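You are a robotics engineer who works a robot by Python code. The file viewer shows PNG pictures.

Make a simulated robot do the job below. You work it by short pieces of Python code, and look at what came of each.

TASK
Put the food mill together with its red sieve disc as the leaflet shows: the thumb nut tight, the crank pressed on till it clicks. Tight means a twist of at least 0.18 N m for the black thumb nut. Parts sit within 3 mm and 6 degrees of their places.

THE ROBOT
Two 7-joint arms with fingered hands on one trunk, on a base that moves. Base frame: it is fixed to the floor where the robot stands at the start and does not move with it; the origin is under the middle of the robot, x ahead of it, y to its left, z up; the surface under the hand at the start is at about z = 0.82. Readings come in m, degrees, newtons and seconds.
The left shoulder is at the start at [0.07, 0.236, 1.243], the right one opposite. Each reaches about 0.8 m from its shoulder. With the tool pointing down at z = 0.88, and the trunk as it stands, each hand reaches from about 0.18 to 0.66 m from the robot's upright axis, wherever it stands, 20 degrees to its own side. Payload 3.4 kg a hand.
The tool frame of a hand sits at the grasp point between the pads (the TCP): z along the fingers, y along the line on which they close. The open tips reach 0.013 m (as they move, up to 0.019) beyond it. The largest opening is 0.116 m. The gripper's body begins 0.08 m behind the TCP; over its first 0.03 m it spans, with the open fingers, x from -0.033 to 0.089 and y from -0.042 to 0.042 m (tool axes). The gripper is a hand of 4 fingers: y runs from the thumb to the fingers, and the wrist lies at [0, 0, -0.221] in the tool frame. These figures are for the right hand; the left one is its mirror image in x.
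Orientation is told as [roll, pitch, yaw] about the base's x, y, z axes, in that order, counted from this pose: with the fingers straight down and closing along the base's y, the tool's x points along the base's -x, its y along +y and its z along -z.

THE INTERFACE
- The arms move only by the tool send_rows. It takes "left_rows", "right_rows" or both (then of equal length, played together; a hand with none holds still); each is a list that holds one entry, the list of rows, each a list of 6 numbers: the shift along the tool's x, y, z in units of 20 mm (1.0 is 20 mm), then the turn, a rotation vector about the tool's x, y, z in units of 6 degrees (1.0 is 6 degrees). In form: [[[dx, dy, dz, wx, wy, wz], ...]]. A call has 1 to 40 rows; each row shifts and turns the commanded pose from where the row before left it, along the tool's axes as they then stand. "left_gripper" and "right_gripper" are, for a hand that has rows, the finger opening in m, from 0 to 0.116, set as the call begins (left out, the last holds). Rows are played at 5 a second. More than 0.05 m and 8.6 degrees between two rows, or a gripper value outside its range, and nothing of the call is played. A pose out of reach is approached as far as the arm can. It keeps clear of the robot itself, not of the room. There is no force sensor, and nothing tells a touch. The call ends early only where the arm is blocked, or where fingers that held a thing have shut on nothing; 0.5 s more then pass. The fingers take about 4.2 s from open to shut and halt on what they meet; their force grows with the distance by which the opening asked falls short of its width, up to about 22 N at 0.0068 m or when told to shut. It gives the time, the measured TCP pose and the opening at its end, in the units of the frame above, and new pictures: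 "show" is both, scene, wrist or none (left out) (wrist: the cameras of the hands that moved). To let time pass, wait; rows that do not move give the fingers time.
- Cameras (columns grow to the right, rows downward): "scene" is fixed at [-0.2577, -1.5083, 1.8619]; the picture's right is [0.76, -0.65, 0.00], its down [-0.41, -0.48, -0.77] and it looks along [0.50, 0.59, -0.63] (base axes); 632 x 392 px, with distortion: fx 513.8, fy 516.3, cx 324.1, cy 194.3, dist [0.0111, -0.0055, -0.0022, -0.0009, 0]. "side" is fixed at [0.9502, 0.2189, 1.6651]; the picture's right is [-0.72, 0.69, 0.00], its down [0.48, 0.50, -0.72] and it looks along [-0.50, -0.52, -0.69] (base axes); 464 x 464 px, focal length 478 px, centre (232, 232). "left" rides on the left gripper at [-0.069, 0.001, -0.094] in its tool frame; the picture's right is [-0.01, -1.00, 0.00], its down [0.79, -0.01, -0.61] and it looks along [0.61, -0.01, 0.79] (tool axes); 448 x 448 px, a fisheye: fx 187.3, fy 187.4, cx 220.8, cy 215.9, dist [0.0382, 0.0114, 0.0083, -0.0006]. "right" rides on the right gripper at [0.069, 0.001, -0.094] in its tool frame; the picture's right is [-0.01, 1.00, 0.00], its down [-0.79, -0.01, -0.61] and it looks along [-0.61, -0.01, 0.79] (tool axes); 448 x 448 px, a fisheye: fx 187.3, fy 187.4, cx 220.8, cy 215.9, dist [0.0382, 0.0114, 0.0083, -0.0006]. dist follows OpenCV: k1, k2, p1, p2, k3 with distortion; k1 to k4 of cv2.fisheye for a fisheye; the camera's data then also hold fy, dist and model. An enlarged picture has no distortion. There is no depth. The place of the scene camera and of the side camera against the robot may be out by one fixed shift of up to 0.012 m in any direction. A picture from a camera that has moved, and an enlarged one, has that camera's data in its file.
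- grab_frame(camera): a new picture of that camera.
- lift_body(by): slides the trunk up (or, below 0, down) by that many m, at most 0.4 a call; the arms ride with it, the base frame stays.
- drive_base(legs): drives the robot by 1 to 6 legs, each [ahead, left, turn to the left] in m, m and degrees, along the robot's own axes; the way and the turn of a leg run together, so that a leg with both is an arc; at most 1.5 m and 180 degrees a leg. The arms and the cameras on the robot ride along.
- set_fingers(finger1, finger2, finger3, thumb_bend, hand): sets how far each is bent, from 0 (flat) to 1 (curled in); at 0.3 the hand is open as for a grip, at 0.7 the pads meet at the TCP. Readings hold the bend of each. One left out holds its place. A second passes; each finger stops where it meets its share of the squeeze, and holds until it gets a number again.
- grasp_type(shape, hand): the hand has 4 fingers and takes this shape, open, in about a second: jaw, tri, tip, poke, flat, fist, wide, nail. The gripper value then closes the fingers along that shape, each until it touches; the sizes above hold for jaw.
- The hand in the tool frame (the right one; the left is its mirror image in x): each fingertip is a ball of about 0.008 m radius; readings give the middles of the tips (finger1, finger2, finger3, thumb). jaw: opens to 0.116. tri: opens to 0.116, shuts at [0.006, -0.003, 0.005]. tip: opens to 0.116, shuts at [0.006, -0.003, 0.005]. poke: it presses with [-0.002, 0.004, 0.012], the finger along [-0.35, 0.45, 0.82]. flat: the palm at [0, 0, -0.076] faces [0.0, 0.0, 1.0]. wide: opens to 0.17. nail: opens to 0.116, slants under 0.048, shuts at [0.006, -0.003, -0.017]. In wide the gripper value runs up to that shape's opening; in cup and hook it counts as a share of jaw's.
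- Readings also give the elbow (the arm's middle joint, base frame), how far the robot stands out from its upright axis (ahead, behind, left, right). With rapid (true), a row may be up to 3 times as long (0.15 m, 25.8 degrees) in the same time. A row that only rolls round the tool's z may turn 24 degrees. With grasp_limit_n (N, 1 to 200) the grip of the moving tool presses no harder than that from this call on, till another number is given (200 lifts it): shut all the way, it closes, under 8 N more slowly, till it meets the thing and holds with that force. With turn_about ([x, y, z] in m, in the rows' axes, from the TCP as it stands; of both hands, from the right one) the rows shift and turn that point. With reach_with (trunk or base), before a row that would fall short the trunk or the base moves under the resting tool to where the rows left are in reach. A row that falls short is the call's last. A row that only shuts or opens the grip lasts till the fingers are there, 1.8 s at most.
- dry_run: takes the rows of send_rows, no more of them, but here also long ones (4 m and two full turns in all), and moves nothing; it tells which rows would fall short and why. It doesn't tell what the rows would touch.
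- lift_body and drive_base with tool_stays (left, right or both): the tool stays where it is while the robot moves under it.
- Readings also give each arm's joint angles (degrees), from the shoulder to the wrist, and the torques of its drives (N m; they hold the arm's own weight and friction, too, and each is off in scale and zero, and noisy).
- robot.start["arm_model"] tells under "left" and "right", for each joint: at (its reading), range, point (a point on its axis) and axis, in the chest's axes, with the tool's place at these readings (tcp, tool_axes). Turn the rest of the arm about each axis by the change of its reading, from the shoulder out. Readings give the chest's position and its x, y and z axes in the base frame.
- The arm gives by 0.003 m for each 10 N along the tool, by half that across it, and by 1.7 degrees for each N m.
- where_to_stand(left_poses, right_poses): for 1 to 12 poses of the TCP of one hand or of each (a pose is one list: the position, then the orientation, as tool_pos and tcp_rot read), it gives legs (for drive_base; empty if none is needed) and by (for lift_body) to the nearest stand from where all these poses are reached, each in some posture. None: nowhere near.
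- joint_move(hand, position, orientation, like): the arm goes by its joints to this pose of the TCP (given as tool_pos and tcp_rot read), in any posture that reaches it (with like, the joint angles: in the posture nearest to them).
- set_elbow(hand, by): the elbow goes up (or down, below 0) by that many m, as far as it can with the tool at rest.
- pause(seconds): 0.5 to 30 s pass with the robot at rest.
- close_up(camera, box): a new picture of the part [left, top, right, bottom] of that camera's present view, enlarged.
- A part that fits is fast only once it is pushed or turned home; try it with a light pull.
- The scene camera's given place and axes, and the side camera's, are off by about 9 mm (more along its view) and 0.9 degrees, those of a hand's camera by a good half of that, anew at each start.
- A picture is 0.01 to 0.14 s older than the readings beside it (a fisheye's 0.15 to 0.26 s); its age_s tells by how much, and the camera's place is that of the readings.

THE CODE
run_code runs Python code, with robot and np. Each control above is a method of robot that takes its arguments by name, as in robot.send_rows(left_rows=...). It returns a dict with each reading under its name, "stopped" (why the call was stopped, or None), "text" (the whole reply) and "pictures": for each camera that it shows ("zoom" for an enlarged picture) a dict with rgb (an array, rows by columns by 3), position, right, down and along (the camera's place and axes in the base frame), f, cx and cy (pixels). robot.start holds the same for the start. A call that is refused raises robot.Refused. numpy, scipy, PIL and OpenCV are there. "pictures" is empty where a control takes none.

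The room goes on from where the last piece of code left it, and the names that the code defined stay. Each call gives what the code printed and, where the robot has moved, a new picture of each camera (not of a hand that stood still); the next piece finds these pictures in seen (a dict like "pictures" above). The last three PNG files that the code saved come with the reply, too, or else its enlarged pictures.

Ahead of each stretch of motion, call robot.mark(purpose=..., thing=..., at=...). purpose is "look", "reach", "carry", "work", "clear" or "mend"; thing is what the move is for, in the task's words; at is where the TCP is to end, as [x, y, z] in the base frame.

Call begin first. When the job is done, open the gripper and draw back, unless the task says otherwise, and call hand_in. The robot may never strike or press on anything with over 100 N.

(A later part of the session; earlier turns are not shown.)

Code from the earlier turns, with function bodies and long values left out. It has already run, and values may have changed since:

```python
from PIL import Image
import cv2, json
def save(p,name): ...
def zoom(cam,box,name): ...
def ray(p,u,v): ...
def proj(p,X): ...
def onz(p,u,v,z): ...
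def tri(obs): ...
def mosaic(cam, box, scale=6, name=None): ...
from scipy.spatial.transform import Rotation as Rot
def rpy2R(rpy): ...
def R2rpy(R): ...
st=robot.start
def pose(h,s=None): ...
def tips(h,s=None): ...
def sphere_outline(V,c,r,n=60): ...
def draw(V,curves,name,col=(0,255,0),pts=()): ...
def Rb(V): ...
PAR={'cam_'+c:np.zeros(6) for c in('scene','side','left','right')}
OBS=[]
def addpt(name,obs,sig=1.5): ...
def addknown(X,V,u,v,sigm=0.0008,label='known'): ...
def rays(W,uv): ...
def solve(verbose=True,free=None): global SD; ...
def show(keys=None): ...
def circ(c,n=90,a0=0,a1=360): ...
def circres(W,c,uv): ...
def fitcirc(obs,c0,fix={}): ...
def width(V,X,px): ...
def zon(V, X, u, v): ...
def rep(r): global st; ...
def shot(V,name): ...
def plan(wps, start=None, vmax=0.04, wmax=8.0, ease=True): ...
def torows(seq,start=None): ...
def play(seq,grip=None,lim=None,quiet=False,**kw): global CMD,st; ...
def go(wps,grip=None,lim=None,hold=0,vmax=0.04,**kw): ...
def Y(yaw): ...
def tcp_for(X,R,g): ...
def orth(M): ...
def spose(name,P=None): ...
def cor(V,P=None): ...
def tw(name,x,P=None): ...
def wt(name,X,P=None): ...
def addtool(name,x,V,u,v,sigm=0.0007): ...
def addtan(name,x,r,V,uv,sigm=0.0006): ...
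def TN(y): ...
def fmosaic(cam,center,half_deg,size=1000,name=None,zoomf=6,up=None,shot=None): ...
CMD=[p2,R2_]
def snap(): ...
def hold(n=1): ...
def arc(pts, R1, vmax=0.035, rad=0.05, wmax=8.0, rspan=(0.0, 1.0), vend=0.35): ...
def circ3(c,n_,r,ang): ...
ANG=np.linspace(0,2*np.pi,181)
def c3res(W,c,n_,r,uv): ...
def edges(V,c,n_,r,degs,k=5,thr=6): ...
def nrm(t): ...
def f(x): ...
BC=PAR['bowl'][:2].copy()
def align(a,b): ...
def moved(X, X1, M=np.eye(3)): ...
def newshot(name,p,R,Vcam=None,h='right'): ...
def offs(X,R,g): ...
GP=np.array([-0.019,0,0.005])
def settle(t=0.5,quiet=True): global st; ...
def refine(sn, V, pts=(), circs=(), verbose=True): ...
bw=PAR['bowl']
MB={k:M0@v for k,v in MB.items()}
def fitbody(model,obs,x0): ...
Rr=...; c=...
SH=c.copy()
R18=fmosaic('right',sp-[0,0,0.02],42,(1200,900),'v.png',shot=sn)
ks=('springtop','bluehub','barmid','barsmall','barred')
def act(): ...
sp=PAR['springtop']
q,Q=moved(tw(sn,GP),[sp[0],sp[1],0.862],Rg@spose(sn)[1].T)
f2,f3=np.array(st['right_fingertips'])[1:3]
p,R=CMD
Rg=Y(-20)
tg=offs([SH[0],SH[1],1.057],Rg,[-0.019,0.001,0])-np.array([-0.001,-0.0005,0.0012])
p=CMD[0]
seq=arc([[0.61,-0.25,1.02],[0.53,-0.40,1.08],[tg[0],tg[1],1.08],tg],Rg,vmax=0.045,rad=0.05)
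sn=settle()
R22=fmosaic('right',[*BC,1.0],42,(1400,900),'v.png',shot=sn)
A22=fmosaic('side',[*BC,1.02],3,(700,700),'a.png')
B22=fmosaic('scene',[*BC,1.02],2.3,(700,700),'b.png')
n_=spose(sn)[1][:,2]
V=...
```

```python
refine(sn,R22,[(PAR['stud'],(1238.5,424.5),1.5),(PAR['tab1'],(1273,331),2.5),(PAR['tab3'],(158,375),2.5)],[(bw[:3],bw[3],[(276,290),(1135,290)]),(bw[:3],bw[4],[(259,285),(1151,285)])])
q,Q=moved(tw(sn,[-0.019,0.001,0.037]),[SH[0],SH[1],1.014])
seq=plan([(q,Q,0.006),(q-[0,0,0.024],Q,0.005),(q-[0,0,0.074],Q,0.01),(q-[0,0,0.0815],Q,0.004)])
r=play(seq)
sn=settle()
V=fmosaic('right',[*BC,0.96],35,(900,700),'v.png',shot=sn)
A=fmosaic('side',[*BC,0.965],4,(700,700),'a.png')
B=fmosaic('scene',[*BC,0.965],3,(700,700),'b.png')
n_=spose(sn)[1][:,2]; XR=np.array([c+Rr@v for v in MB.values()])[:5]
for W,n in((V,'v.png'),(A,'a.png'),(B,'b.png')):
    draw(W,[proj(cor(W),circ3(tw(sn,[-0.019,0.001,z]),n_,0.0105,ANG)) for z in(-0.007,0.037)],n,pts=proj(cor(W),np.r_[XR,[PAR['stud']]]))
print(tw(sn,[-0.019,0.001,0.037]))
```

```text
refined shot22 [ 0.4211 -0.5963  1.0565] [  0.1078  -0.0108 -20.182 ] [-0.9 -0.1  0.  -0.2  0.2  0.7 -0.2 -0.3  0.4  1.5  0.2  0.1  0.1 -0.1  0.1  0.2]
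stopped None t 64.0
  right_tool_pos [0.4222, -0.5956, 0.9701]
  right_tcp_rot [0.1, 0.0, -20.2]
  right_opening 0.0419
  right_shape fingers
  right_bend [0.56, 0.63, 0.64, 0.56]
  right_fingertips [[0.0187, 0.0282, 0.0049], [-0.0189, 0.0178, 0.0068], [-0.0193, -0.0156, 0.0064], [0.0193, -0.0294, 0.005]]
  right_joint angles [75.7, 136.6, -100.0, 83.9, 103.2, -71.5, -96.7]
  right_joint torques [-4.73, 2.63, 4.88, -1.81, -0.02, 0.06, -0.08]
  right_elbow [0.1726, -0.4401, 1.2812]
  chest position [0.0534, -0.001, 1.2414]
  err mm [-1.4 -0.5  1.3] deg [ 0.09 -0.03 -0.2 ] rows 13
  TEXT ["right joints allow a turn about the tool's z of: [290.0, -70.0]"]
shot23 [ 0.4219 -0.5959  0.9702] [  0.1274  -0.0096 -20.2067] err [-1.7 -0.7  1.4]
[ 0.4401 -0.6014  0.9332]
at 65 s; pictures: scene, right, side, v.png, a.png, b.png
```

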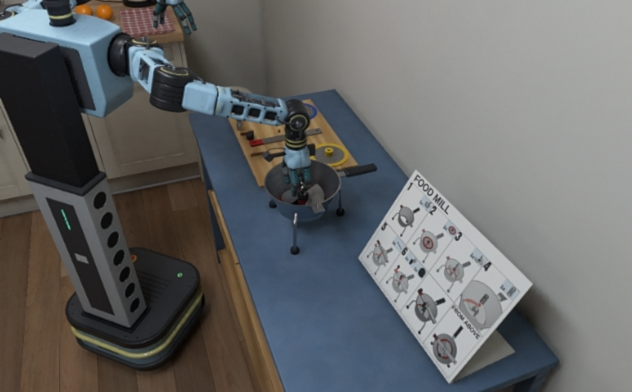

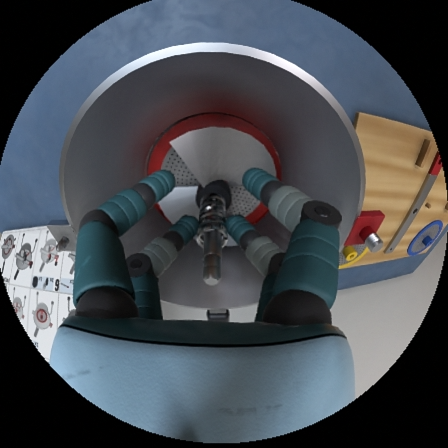

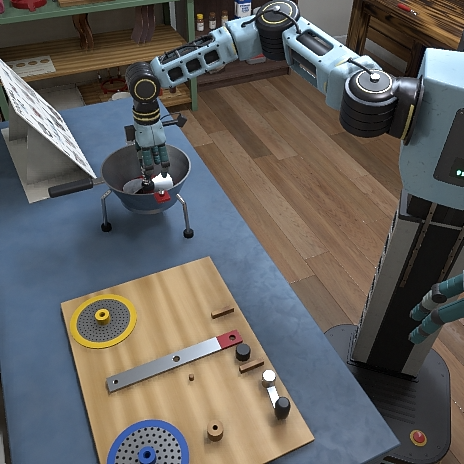

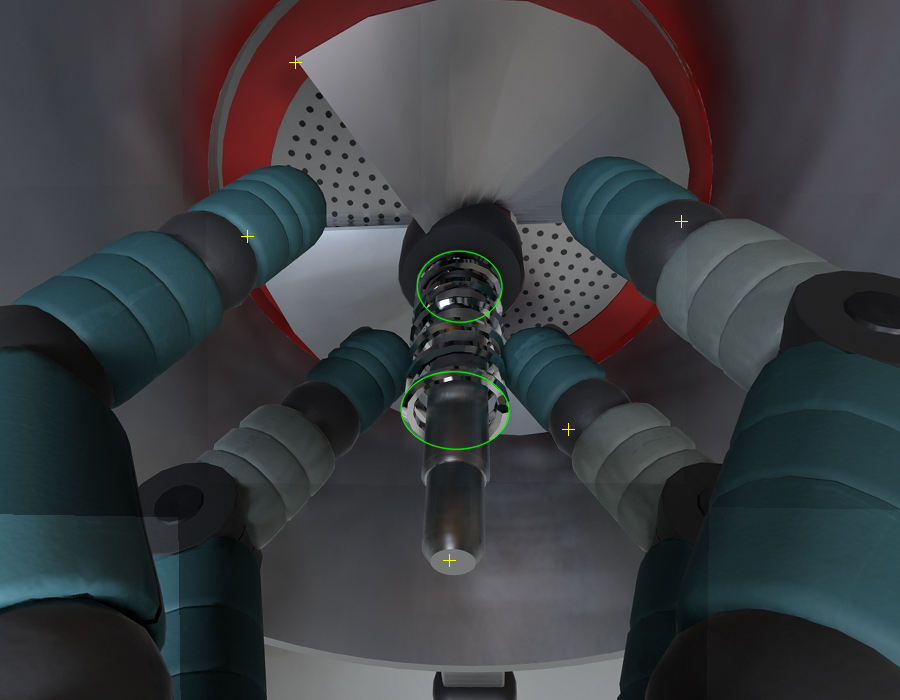

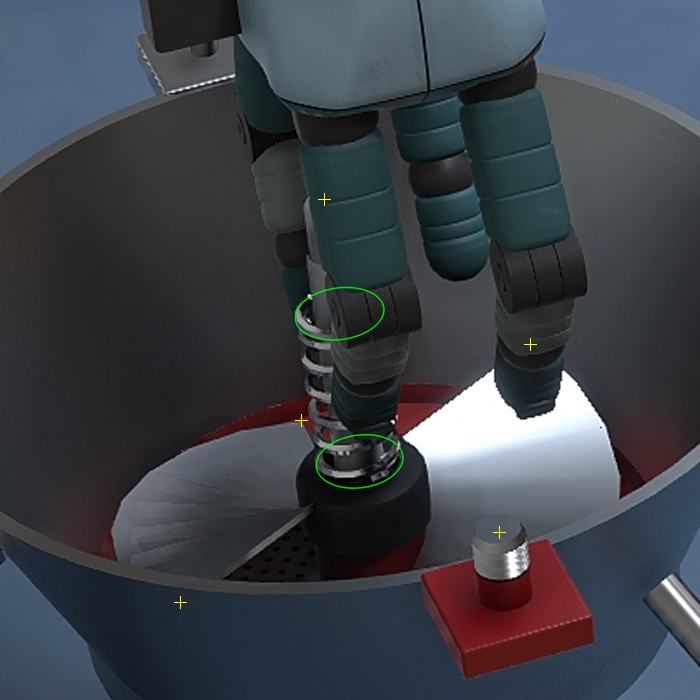

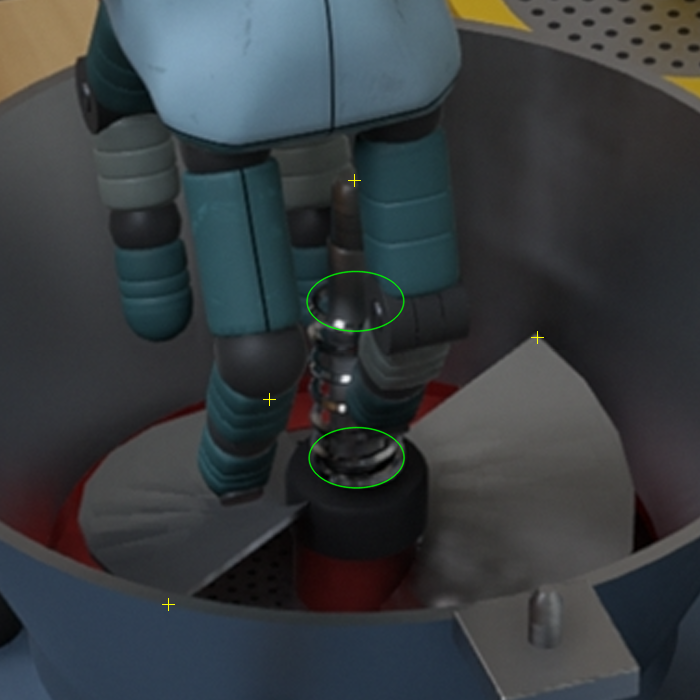

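```python
p,R=CMD
robot.mark(purpose='clear',thing='spring',at=[float(p[0]),float(p[1]),1.04])
r=play(hold(1),grip=0.041)
bm=PAR['barmid']; d=PAR['barsmall']-PAR['barred']; yb=np.degrees(np.arctan2(d[1],d[0])); print(yb)
Rg=Y(yb); tg=np.array([bm[0],bm[1],0.8425]); e=np.array([-0.001,-0.0024,0.0015])
robot.mark(purpose='reach',thing='cross bar',at=tg.tolist())
seq=arc([[p[0],p[1],1.06],[0.56,-0.38,1.03],tg+[-0.005,-0.01,0.09],tg+[0,0,0.05]-e,tg+[0,0,0.018]-e],Rg,vmax=0.045,rad=0.03)
for q,Q in seq[:12]: print(q.round(3))
r=play(seq)
sn=settle()
R24=fmosaic('right',bm+[-0.03,0.01,0],50,(1300,1300),'v.png',shot=sn)
ks=('barmid','barsmall','barred','barc1','barc2','barc3','barc4','barc5','barc6','nut')
draw(R24,[sphere_outline(cor(R24),t,0.008) for t in tw(sn,st['right_fingertips'])],'v.png',pts=proj(cor(R24),np.array([PAR[k] for k in ks])))
print(proj(cor(R24),np.array([PAR[k] for k in ks])))
A24=fmosaic('side',[*BC,0.975],4.5,(800,800),'a.png')
B24=fmosaic('scene',[*BC,0.975],3.8,(800,800),'b.png')
for W,n in((A24,'a.png'),(B24,'b.png')):
    draw(W,[proj(cor(W),circ([SH[0],SH[1],0.976,0.0105]))],n,pts=proj(cor(W),np.r_[XR,[PAR['stud'],PAR['pin']]])); print(proj(cor(W),np.array([SH,PAR['stud'],PAR['pin']])))
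```

```text
stopped None t 65.8
  right_tool_pos [0.4222, -0.5956, 0.9702]
  right_tcp_rot [0.1, 0.0, -20.2]
  right_opening 0.0415
  right_shape tri
  right_bend [0.55, 0.56, 0.56, 0.56]
  right_fingertips [[0.0187, 0.029, 0.0043], [-0.0192, 0.0286, 0.0048], [-0.0187, -0.0291, 0.005], [0.0193, -0.0294, 0.005]]
  right_joint angles [75.7, 136.6, -100.0, 83.9, 103.2, -71.5, -96.7]
  right_joint torques [-5.0, 3.19, 5.16, -1.51, 0.01, -0.03, -0.07]
  right_elbow [0.1726, -0.4401, 1.2812]
  chest position [0.0534, -0.0009, 1.2414]
  err mm [-1.4 -0.5  1.4] deg [ 0.09 -0.03 -0.2 ] rows 1
  TEXT ["right joints allow a turn about the tool's z of: [290.0, -70.0]"]
-19.065973270730396
[ 0.424 -0.595  0.978]
[ 0.424 -0.595  0.989]
[ 0.424 -0.595  1.003]
[ 0.424 -0.595  1.019]
[ 0.424 -0.594  1.04 ]
[ 0.434 -0.579  1.056]
[ 0.45  -0.554  1.054]
[ 0.468 -0.525  1.05 ]
[ 0.489 -0.493  1.046]
[ 0.511 -0.458  1.041]
[ 0.534 -0.421  1.036]
[ 0.557 -0.385  1.029]
stopped None t 70.9
  right_tool_pos [0.6677, -0.2148, 0.8607]
  right_tcp_rot [0.0, -0.2, -19.3]
  right_opening 0.0418
  right_shape tri
  right_bend [0.56, 0.56, 0.56, 0.56]
  right_fingertips [[0.0187, 0.029, 0.0043], [-0.0192, 0.0286, 0.0048], [-0.0191, -0.0289, 0.0027], [0.0193, -0.0294, 0.005]]
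  right_joint angles [50.5, 75.9, -70.5, 83.9, 82.5, -69.9, -34.1]
  right_joint torques [7.19, 6.05, 4.99, 0.27, -0.04, 0.05, -0.03]
  right_elbow [0.4182, -0.3595, 1.1904]
  chest position [0.0546, -0.0006, 1.2438]
  err mm [-0.2 -0.3  1.7] deg [-0.07 -0.19 -0.23] rows 23
  TEXT ["right joints allow a turn about the tool's z of: [200.0, -130.0]"]
shot24 [ 0.667  -0.2149  0.8611] [  0.0772  -0.2029 -19.3325] err [-0.9 -0.4  2.1]
[[ 659.2542  770.5736]
 [ 680.6141 1106.8186]
 [ 621.6187  188.7626]
 [ 532.6577   83.2013]
 [ 699.1356   63.5092]
 [ 560.5515  378.1191]
 [ 708.6048  365.887 ]
 [ 637.5508 1138.3038]
 [ 729.2244 1139.7285]
 [ 879.4904   81.5139]]
[[377.8023 281.2327]
 [556.1224 618.9073]
 [251.3953  88.9945]]
[[403.9384 279.4011]
 [242.5716  55.6536]
 [575.9029 653.5129]]
at 71 s; pictures: scene, right, side, v.png, a.png, b.png
```

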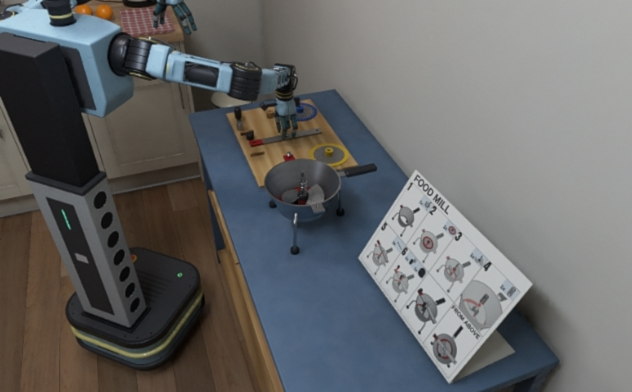

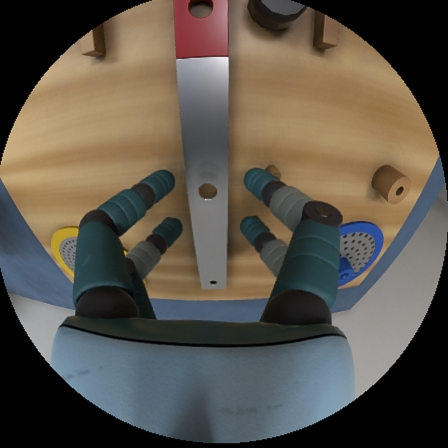

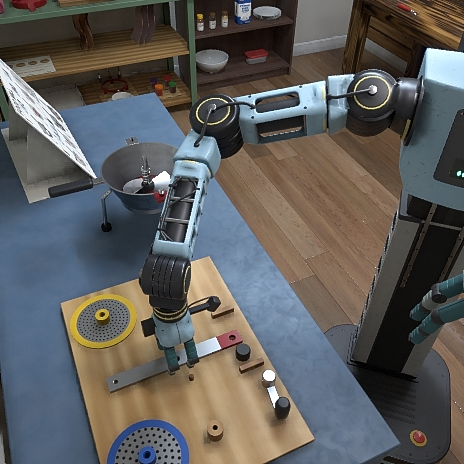

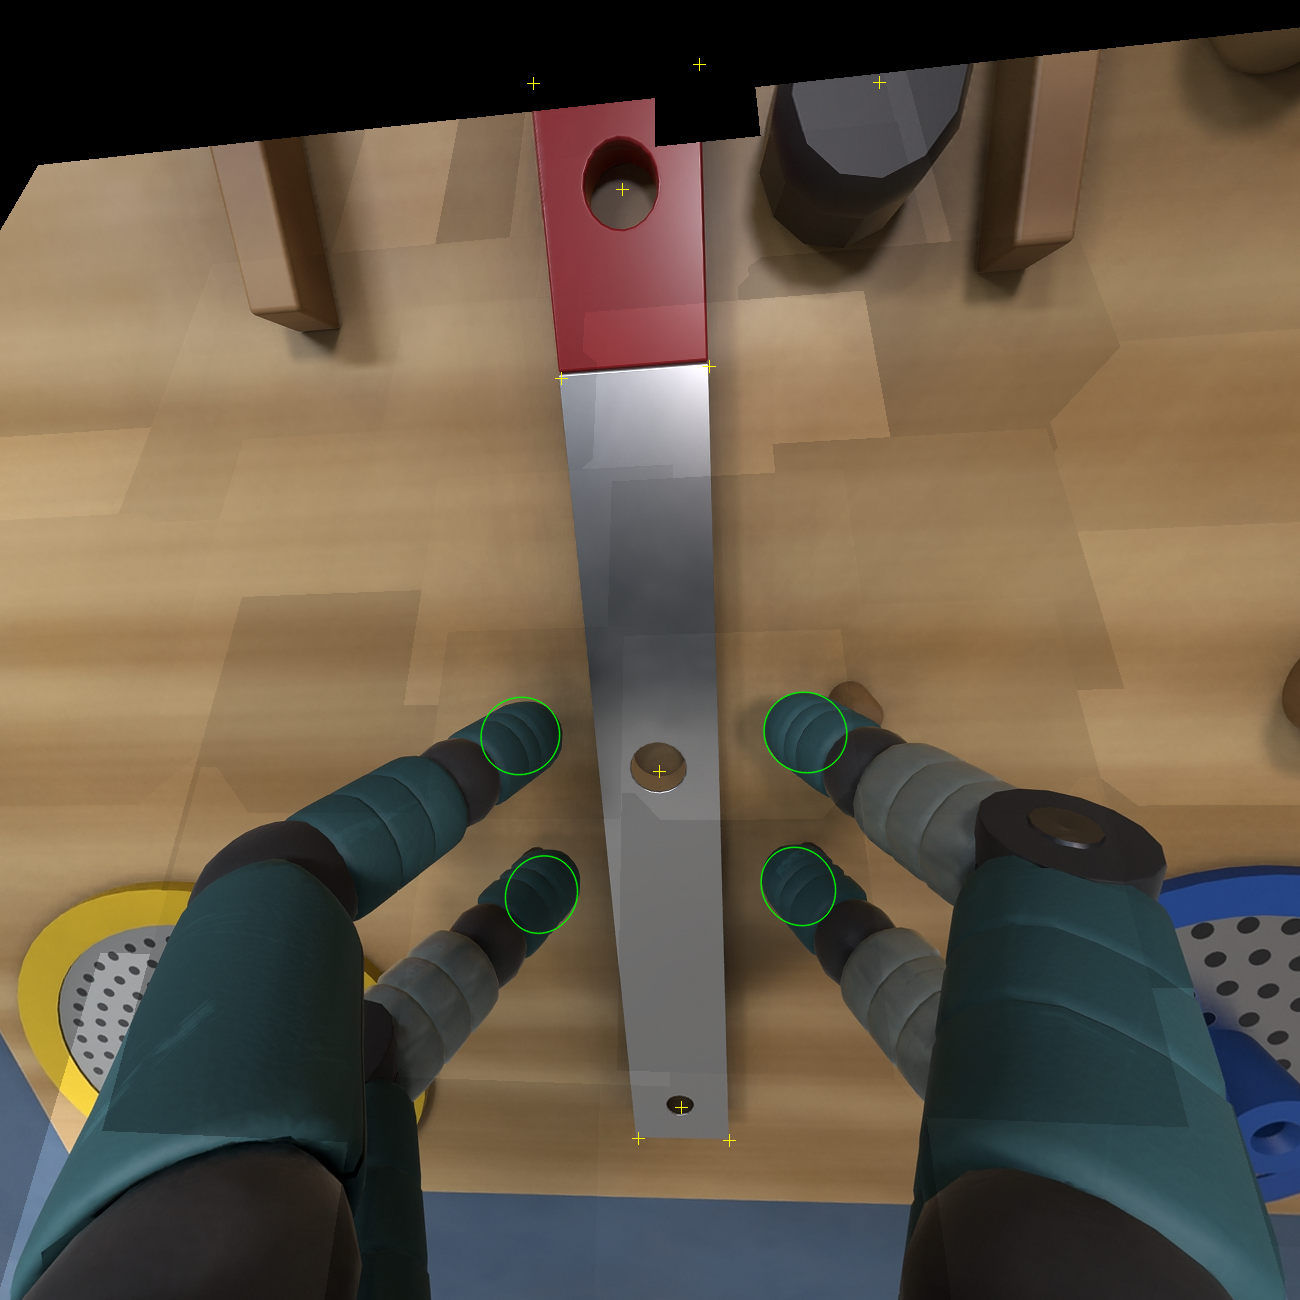

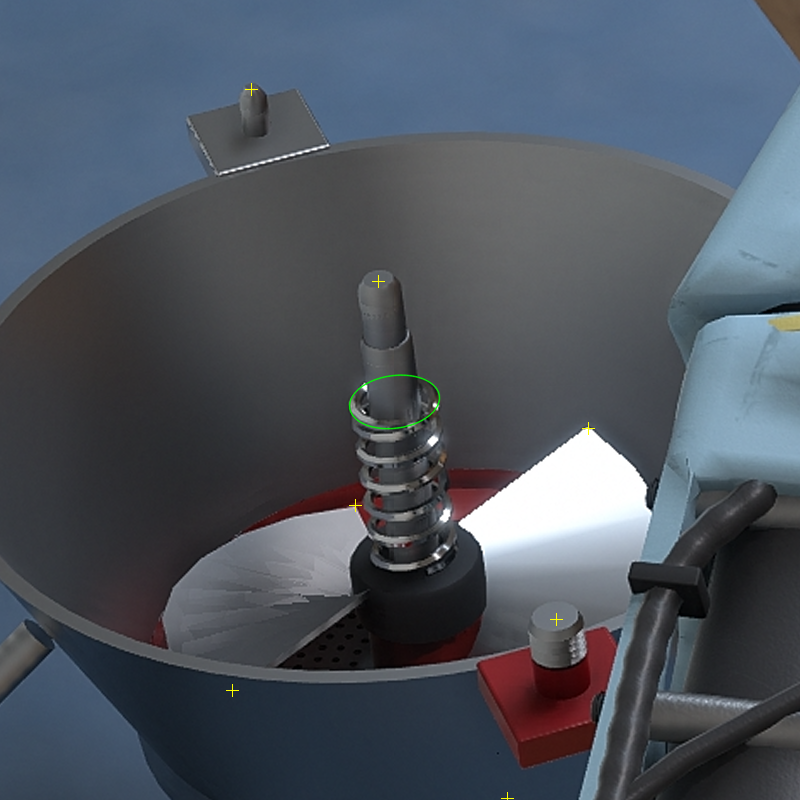

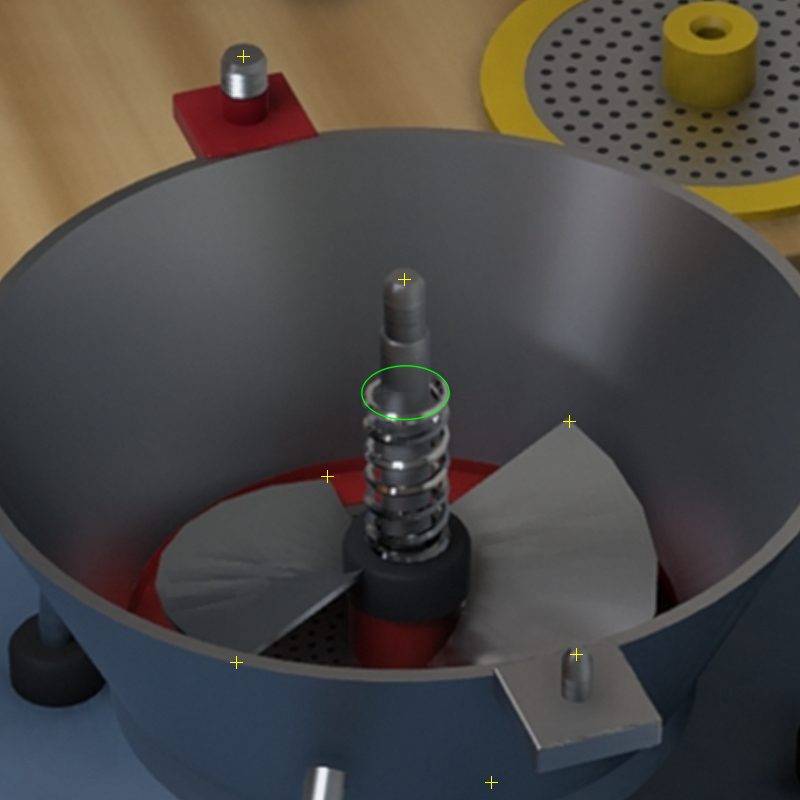

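```python
refine(sn,R24,[(PAR['barmid'],(658.5,767.5),1.5),(PAR['barsmall'],(680,1105),1.5),(PAR['barred'],(621,185),1.5),(PAR['barc3'],(560,375),2),(PAR['barc4'],(708,363),2),(PAR['barc5'],(637,1137),2),(PAR['barc6'],(729,1138),2)])
q,Q=moved(tw(sn,[0,0,0]),[bm[0],bm[1],0.8424],Rg@spose(sn)[1].T)
r=go([(q+[0,0,0.008],Q,0.012),(q,Q,0.004)])
sn=settle()
V=fmosaic('right',bm+[-0.01,0.003,0],40,(1000,1000),'v.png',shot=sn)
draw(V,[sphere_outline(cor(V),t,0.008) for t in tw(sn,st['right_fingertips'])],'v.png',pts=proj(cor(V),np.array([PAR[k] for k in ks])))
print(proj(cor(V),np.array([PAR[k] for k in ks])))
B=fmosaic('scene',bm+[0,0,0.01],2.2,(800,600),'b.png')
```

```text
refined shot24 [ 0.6676 -0.215   0.8612] [  0.0784  -0.2067 -19.3264] [ 0.2  0.5  0.1  0.1 -0.   0.2 -0.1  0.   0.  -0.1  0.  -0.2 -0.1  0.   1.  -0.2  0.2 -0.  -0.1  0.1]
stopped None t 72.5
  right_tool_pos [0.6669, -0.2152, 0.8424]
  right_tcp_rot [0.1, 0.0, -18.9]
  right_opening 0.0415
  right_shape tri
  right_bend [0.56, 0.56, 0.56, 0.56]
  right_fingertips [[0.0187, 0.029, 0.0043], [-0.0192, 0.0286, 0.0048], [-0.0191, -0.0289, 0.0027], [0.0193, -0.0294, 0.005]]
  right_joint angles [51.8, 74.5, -74.7, 81.2, 83.3, -66.9, -35.4]
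  right_joint torques [5.39, 5.35, 3.52, -0.27, 0.09, -0.21, -0.12]
  right_elbow [0.423, -0.3561, 1.1884]
  chest position [0.0531, 0.0007, 1.2435]
  err mm [-0.3  1.2  2.2] deg [ 0.1  -0.25 -0.09] rows 3
  TEXT ["right joints allow a turn about the tool's z of: [200.0, -130.0]"]
shot25 [ 0.6666 -0.2163  0.8432] [  0.2502   0.0659 -18.9347] err [-0.6  0.1  3. ]
[[ 504.3433  543.541 ]
 [ 520.4338  867.6781]
 [ 457.1044 -384.9099]
 [ 292.2143 -648.616 ]
 [ 600.7632 -689.4111]
 [ 366.1211  -10.6801]
 [ 588.906   -27.1165]
 [ 476.021   893.2222]
 [ 568.7874  894.4721]
 [ 944.2861 -659.0339]]
at 73 s; pictures: scene, right, side, v.png, b.png
```

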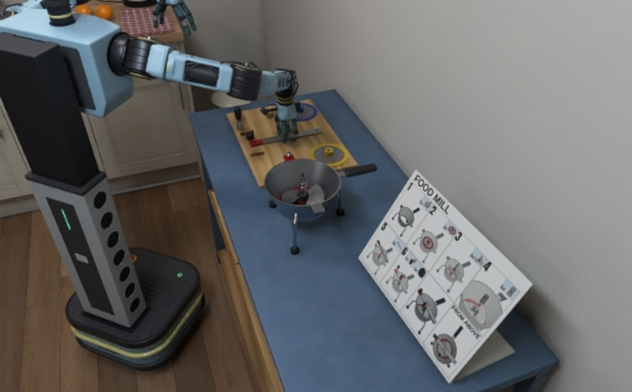

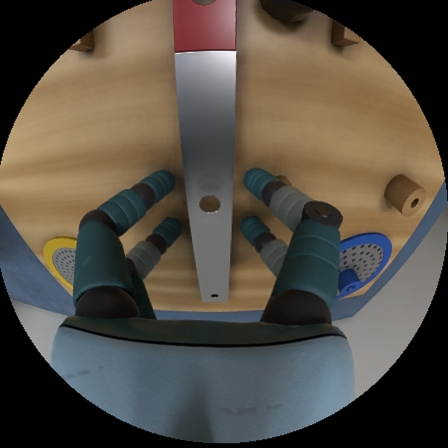

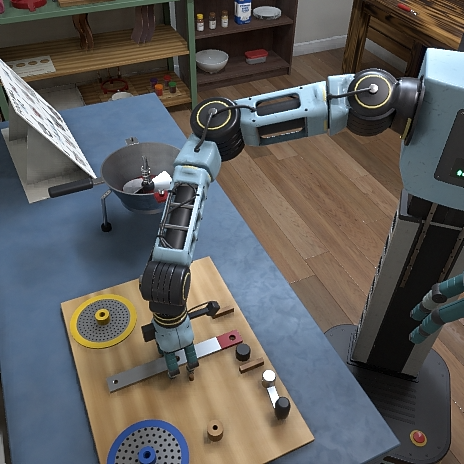

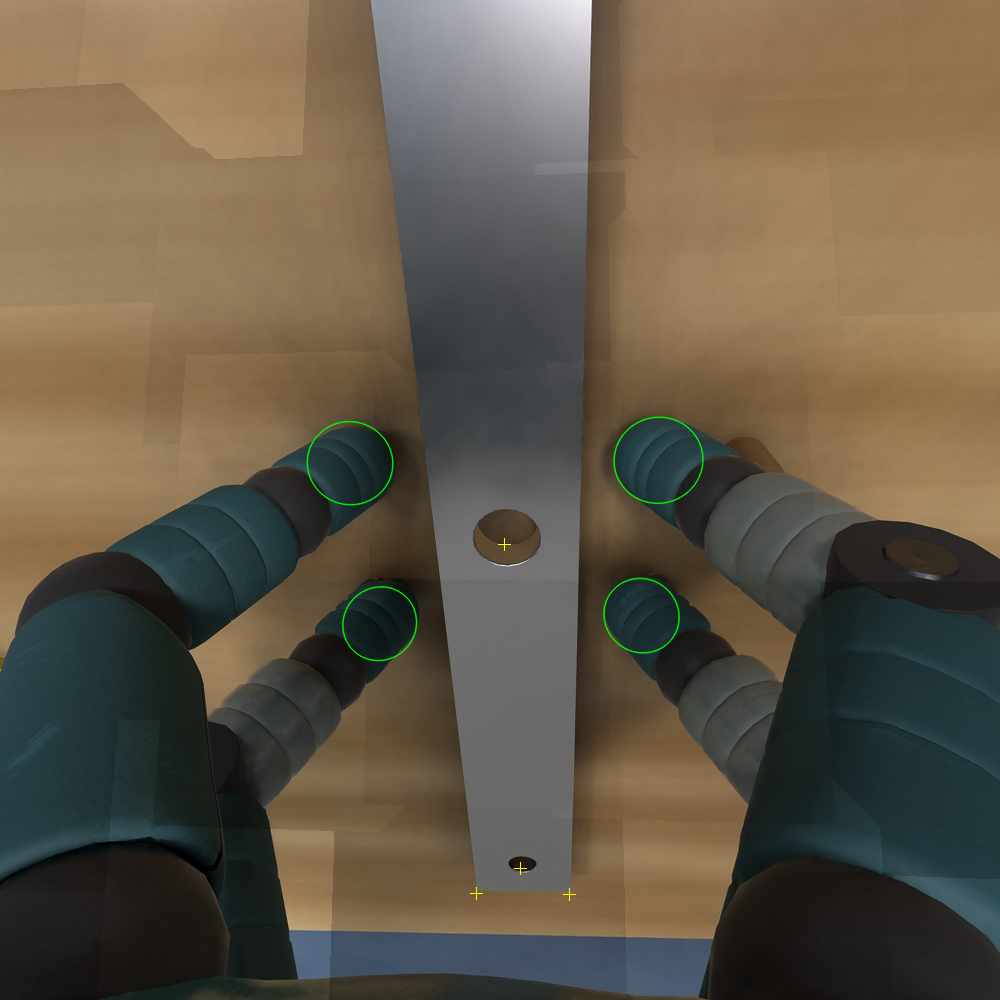

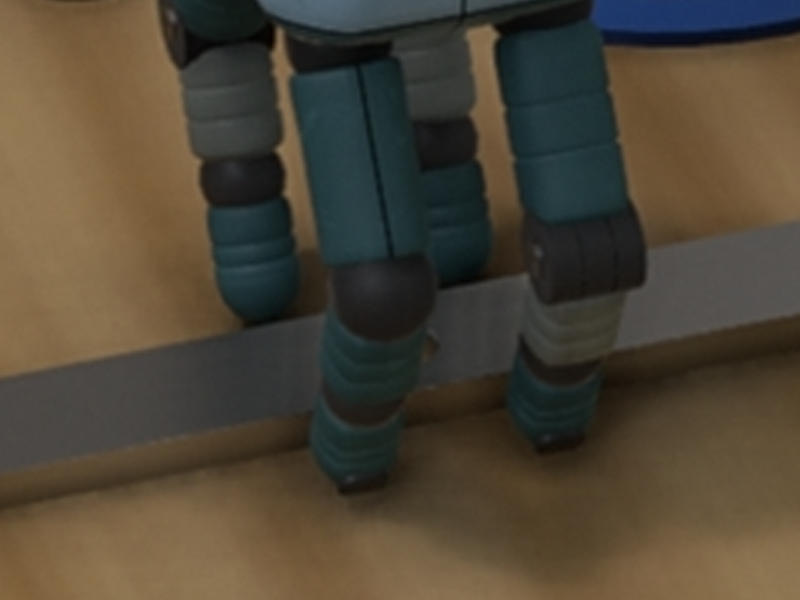

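```python
r=play(hold(3),grip=0.0,lim=16)
sn=settle(quiet=False)
robot.mark(purpose='carry',thing='cross bar',at=[float(BC[0]),float(BC[1]),0.992])
p,R=CMD
r=go([(p+[0,0,0.01],R,0.005),(p+[0,0,0.035],R,0.009)])
sn=settle()
V=fmosaic('right',tw(sn,[0.03,0,0.006]),50,(1000,1100),'v.png',shot=sn)
A=fmosaic('side',bm+[0,0,0.035],9.5,(1100,700),'a.png')
B=fmosaic('scene',bm+[0,0,0.035],4.6,(1100,600),'b.png')
```

```text
stopped None t 74.7
  right_tool_pos [0.667, -0.215, 0.8427]
  right_tcp_rot [0.1, 0.0, -18.9]
  right_opening 0.0266
  right_shape tri
  right_bend [0.62, 0.62, 0.63, 0.61]
  right_fingertips [[0.0194, 0.0196, 0.0033], [-0.0182, 0.0203, 0.0041], [-0.0189, -0.0191, 0.0043], [0.0185, -0.0199, 0.004]]
  right_joint angles [51.8, 74.4, -74.7, 81.2, 83.3, -67.0, -35.5]
  right_joint torques [5.66, 5.71, 3.12, -0.51, -0.13, -0.26, -0.06]
  right_elbow [0.423, -0.3561, 1.1884]
  chest position [0.053, 0.001, 1.2434]
  err mm [-0.2  1.4  2.5] deg [ 0.1  -0.25 -0.09] rows 3
  TEXT ["right joints allow a turn about the tool's z of: [200.0, -130.0]"]
stopped None t 75.2
  right_tool_pos [0.667, -0.215, 0.8427]
  right_tcp_rot [0.1, 0.0, -18.9]
  right_opening 0.0266
  right_shape tri
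  right_bend [0.62, 0.62, 0.63, 0.61]
  right_fingertips [[0.0194, 0.0196, 0.0033], [-0.0182, 0.0203, 0.0041], [-0.0189, -0.0191, 0.0043], [0.0185, -0.0199, 0.004]]
  right_joint angles [51.8, 74.4, -74.7, 81.2, 83.3, -67.1, -35.5]
  right_joint torques [5.55, 6.04, 3.19, -0.42, -0.15, -0.22, -0.05]
  right_elbow [0.423, -0.3561, 1.1884]
  chest position [0.053, 0.0009, 1.2434]
shot26 [ 0.6667 -0.2161  0.8436] [  0.1377   0.0093 -18.9152] err [-0.5  0.3  3.4]
stopped None t 76.7
  right_tool_pos [0.6679, -0.2159, 0.8764]
  right_tcp_rot [0.0, 0.1, -18.9]
  right_opening 0.02
  right_shape tri
  right_bend [0.66, 0.66, 0.66, 0.64]
  right_fingertips [[0.0185, 0.0138, 0.0037], [-0.0187, 0.0145, 0.0033], [-0.019, -0.0136, 0.0032], [0.0196, -0.0128, 0.0031]]
  right_joint angles [53.9, 77.5, -72.6, 85.3, 83.7, -71.4, -34.4]
  right_joint torques [8.49, 6.06, 5.8, 0.02, 0.06, -0.12, -0.08]
  right_elbow [0.4167, -0.3646, 1.2033]
  chest position [0.0545, 0.0007, 1.2451]
  err mm [0.7 0.5 1.2] deg [ 0.04 -0.13 -0.09] rows 5
  TEXT ["right joints allow a turn about the tool's z of: [200.0, -130.0]"]
shot27 [ 0.6676 -0.2168  0.8766] [ -0.002    0.0557 -18.9411] err [ 0.4 -0.4  1.4]
at 77 s; pictures: scene, right, side, v.png, a.png, b.png
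```

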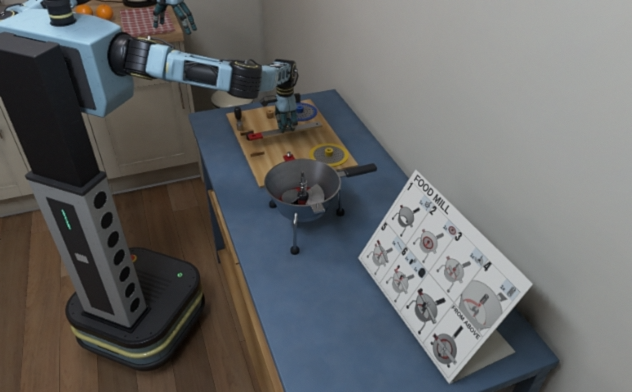

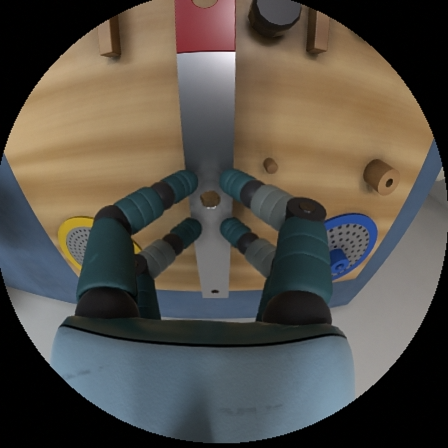

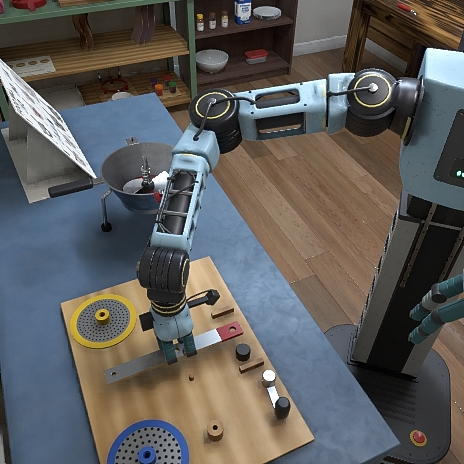

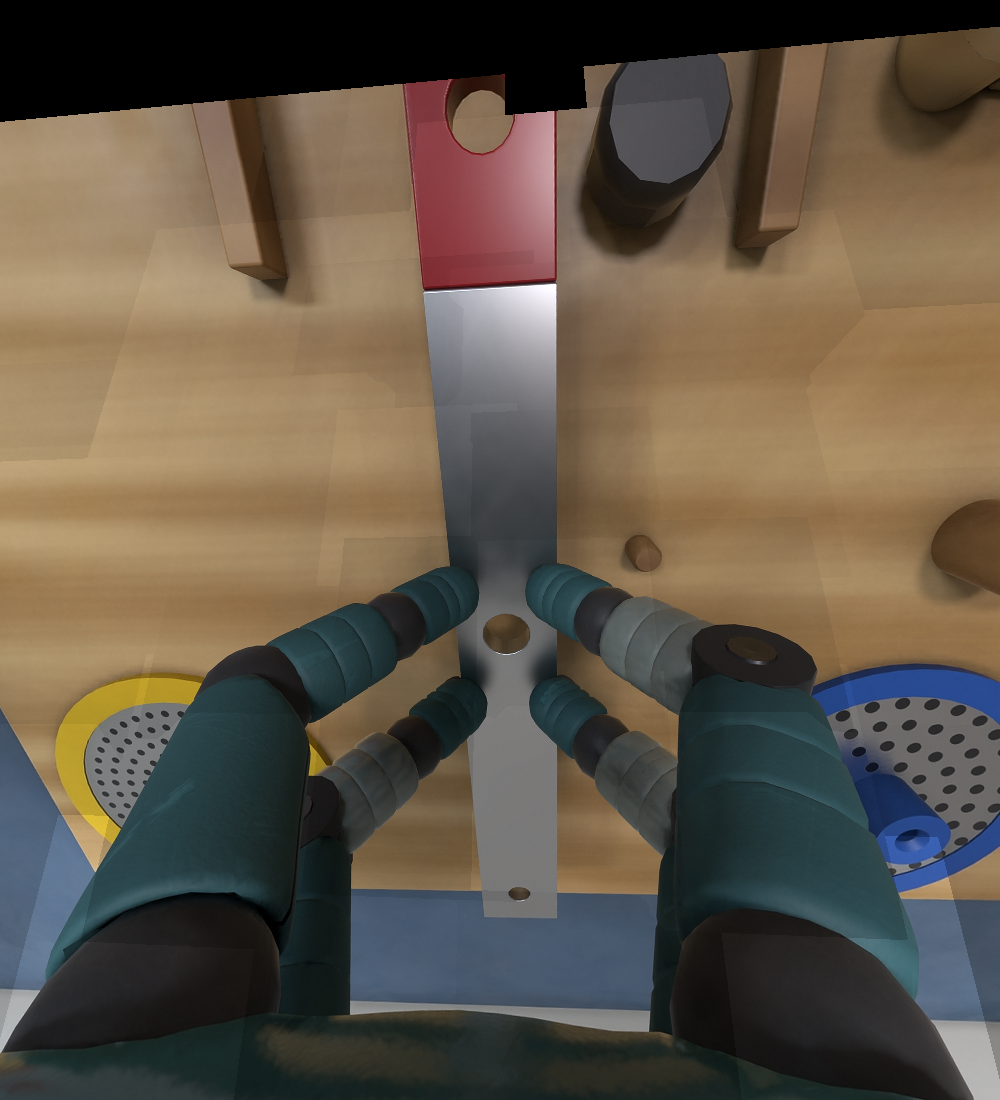

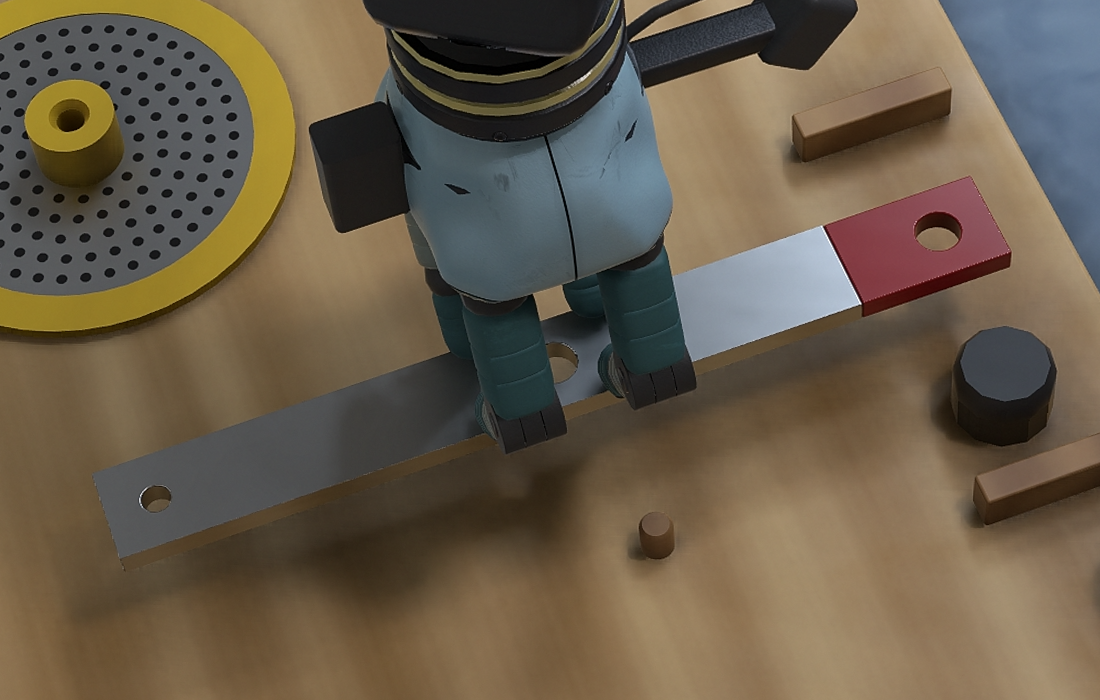

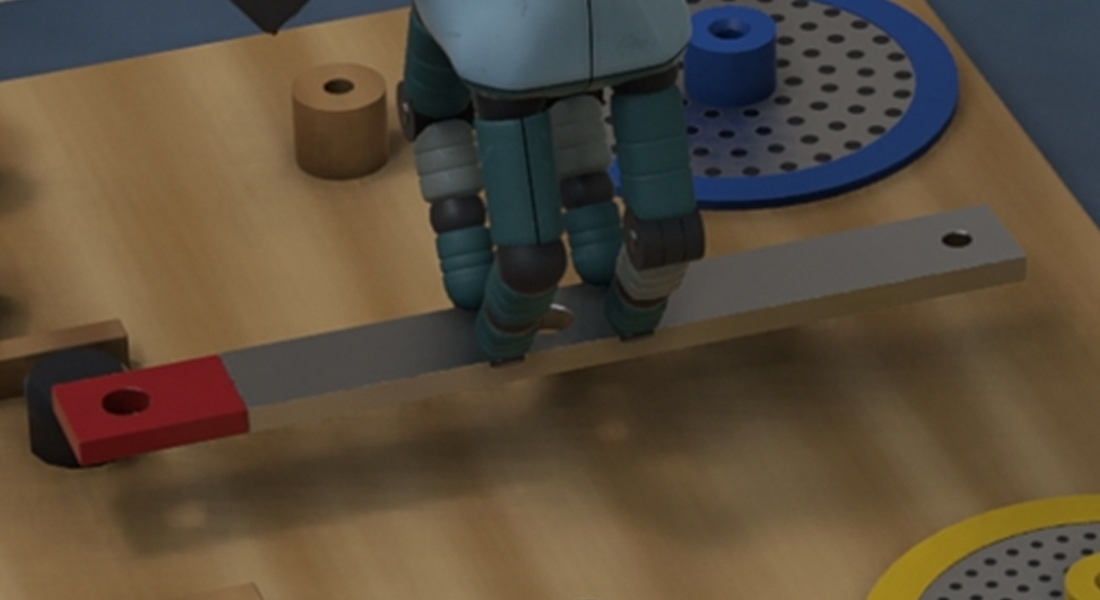

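```python
Rb0=Rot.from_euler('z',yb,degrees=True).as_matrix()
MBAR={k:Rb0.T@(PAR[k]-bm) for k in ks[:9]}; print(MBAR)
MBAR={'barmid':[0,0,0],'barsmall':[.1202,0,0],'barred':[-.1202,0,0],'barc1':[-.1365,-.0148,0],'barc2':[-.1365,.0148,0],'barc3':[-.09,-.0148,0],'barc4':[-.09,.0148,0],'barc5':[.1355,-.0148,0],'barc6':[.1355,.0148,0]}; MBAR={k:np.array(v) for k,v in MBAR.items()}
cb,Rbar=fitbody(MBAR,[(V,'barmid',(506.5,634.5),1.5),(V,'barsmall',(519.5,894),1.5),(V,'barc3',(424,291),2),(V,'barc4',(556,283),2),(V,'barc5',(484,917),2),(V,'barc6',(557,918),2),(A,'barred',(938.5,231),1.5),(A,'barsmall',(155.5,498.5),1.5),(A,'barc3',(823,226),2),(A,'barc4',(862,304),2),(A,'barc5',(93,475),2),(A,'barc6',(120,558),2),(B,'barred',(126,402),1.5),(B,'barsmall',(957,239),1.5),(B,'barc5',(1025,257),2),(B,'barc6',(989,205),2),(B,'barc3',(248,410),2),(B,'barc4',(219,355),2)],[*bm[:2],0.865,0,0,-0.33])
print(cb,Rot.from_matrix(Rbar).as_euler('xyz',degrees=True),wt(sn,cb))
B2=fmosaic('scene',cb,1.3,(1000,700),'b.png',zoomf=8)
L2=fmosaic('left',cb,5,(1000,700),'l.png',zoomf=12,up=[0,0,1])
V2=fmosaic('right',tw(sn,[0,0,0.008]),16,(1000,900),'v.png',shot=sn,zoomf=10)
im=(np.clip((V2['rgb']/255.)**0.55,0,1)*255).astype(np.uint8); Image.fromarray(im).save('v.png')
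```

```text
{'barmid': array([0., 0., 0.]), 'barsmall': array([ 0.12  , -0.0001, -0.    ]), 'barred': array([-0.1203, -0.0001, -0.    ]), 'barc1': array([-0.1369, -0.0145,  0.    ]), 'barc2': array([-0.1369,  0.0147,  0.    ]), 'barc3': array([-0.0899, -0.0148,  0.    ]), 'barc4': array([-0.09  ,  0.0149, -0.    ]), 'barc5': array([ 0.135 , -0.0148, -0.    ]), 'barc6': array([0.1348, 0.0149, 0.    ])}
[-0.3  0.1 -0.2  0.3 -0.6 -0.8 -0.3 -1.2  0.3  0.3 -0.3  0.6  0.3  0.6  0.3  0.8  0.5  0.1  0.5 -0.1 -1.2  0.3 -0.8  0.9 -0.3  0.5  0.3  0.9  1.5 -0.3  0.3
 -0.2 -0.  -0.2 -0.3 -0.4]
[ 0.6666 -0.2162  0.8657] [ -0.0457   0.1038 -18.9135] [0.0012 0.0002 0.0109]
at 77 s; pictures: b.png, l.png, v.png
```

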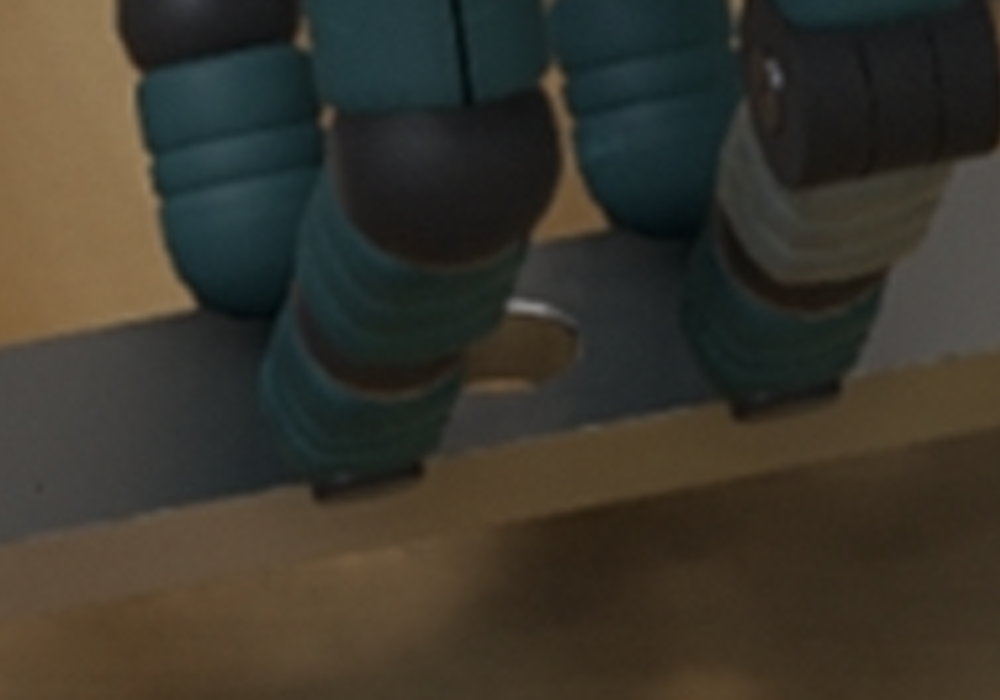

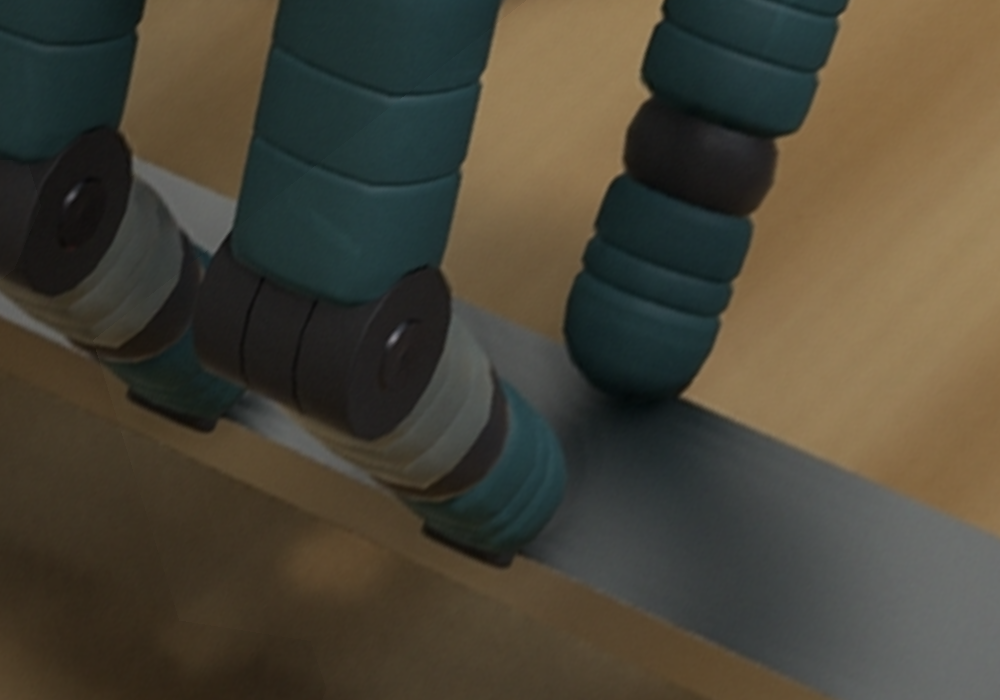

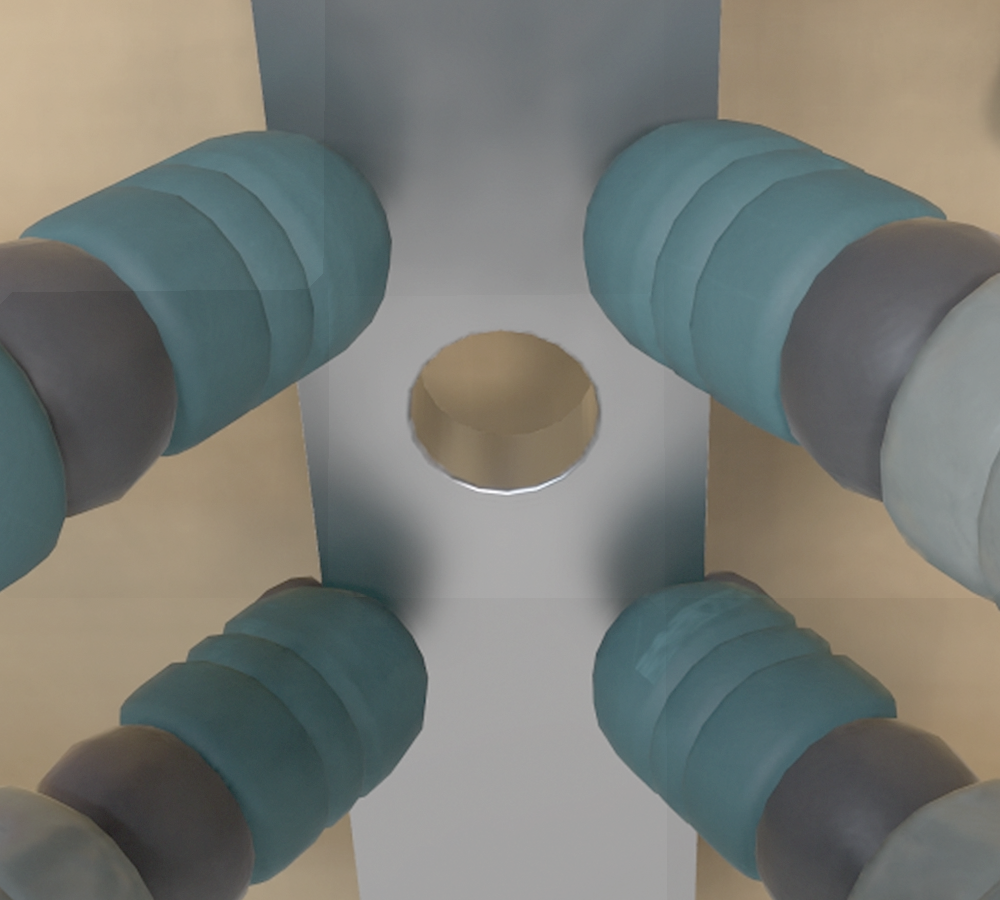

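```python
sn2=settle(3.0,quiet=False)
V3=fmosaic('right',tw(sn2,[0,0,0.008]),16,(1000,900),'v.png',shot=sn2,zoomf=10)
g=lambda V:cv2.cvtColor(V['rgb'],cv2.COLOR_RGB2GRAY).astype(np.float32)
for sl in[(slice(300,520),slice(390,620)),(slice(100,400),slice(150,420)),(slice(100,400),slice(570,850)),(slice(560,850),slice(570,850))]:
    a,b=g(V2)[sl],g(V3)[sl]; print(cv2.phaseCorrelate(a,b,cv2.createHanningWindow(a.shape[::-1],cv2.CV_32F)))
im=(np.clip((V3['rgb']/255.)**0.55,0,1)*255).astype(np.uint8); Image.fromarray(im).save('v.png')
```

```text
stopped None t 80.2
  right_tool_pos [0.6678, -0.2159, 0.8763]
  right_tcp_rot [0.0, 0.1, -18.9]
  right_opening 0.0199
  right_shape tri
  right_bend [0.66, 0.66, 0.66, 0.64]
  right_fingertips [[0.0185, 0.0138, 0.0037], [-0.0187, 0.0145, 0.0033], [-0.019, -0.0136, 0.0032], [0.0196, -0.0128, 0.0031]]
  right_joint angles [53.9, 77.4, -72.6, 85.3, 83.7, -71.5, -34.5]
  right_joint torques [7.97, 6.28, 5.59, 0.25, 0.06, 0.01, -0.08]
  right_elbow [0.4159, -0.3658, 1.1996]
  chest position [0.0545, 0.0007, 1.2451]
shot28 [ 0.6676 -0.2168  0.8765] [ -0.0074   0.0579 -18.9394] err [ 0.4 -0.4  1.3]
((-1.1257635047402346, 0.17596979538727453), 0.9303472027248807)
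((-1.0922726457332885, -0.015385821074573869), 1.0517385178554206)
((3.297605704378526, -0.8880605459432616), 1.0337091571313364)
((1.2939983898200182, -0.4205373862660622), 1.1670667391353184)
at 80 s; pictures: scene, side, v.png
```

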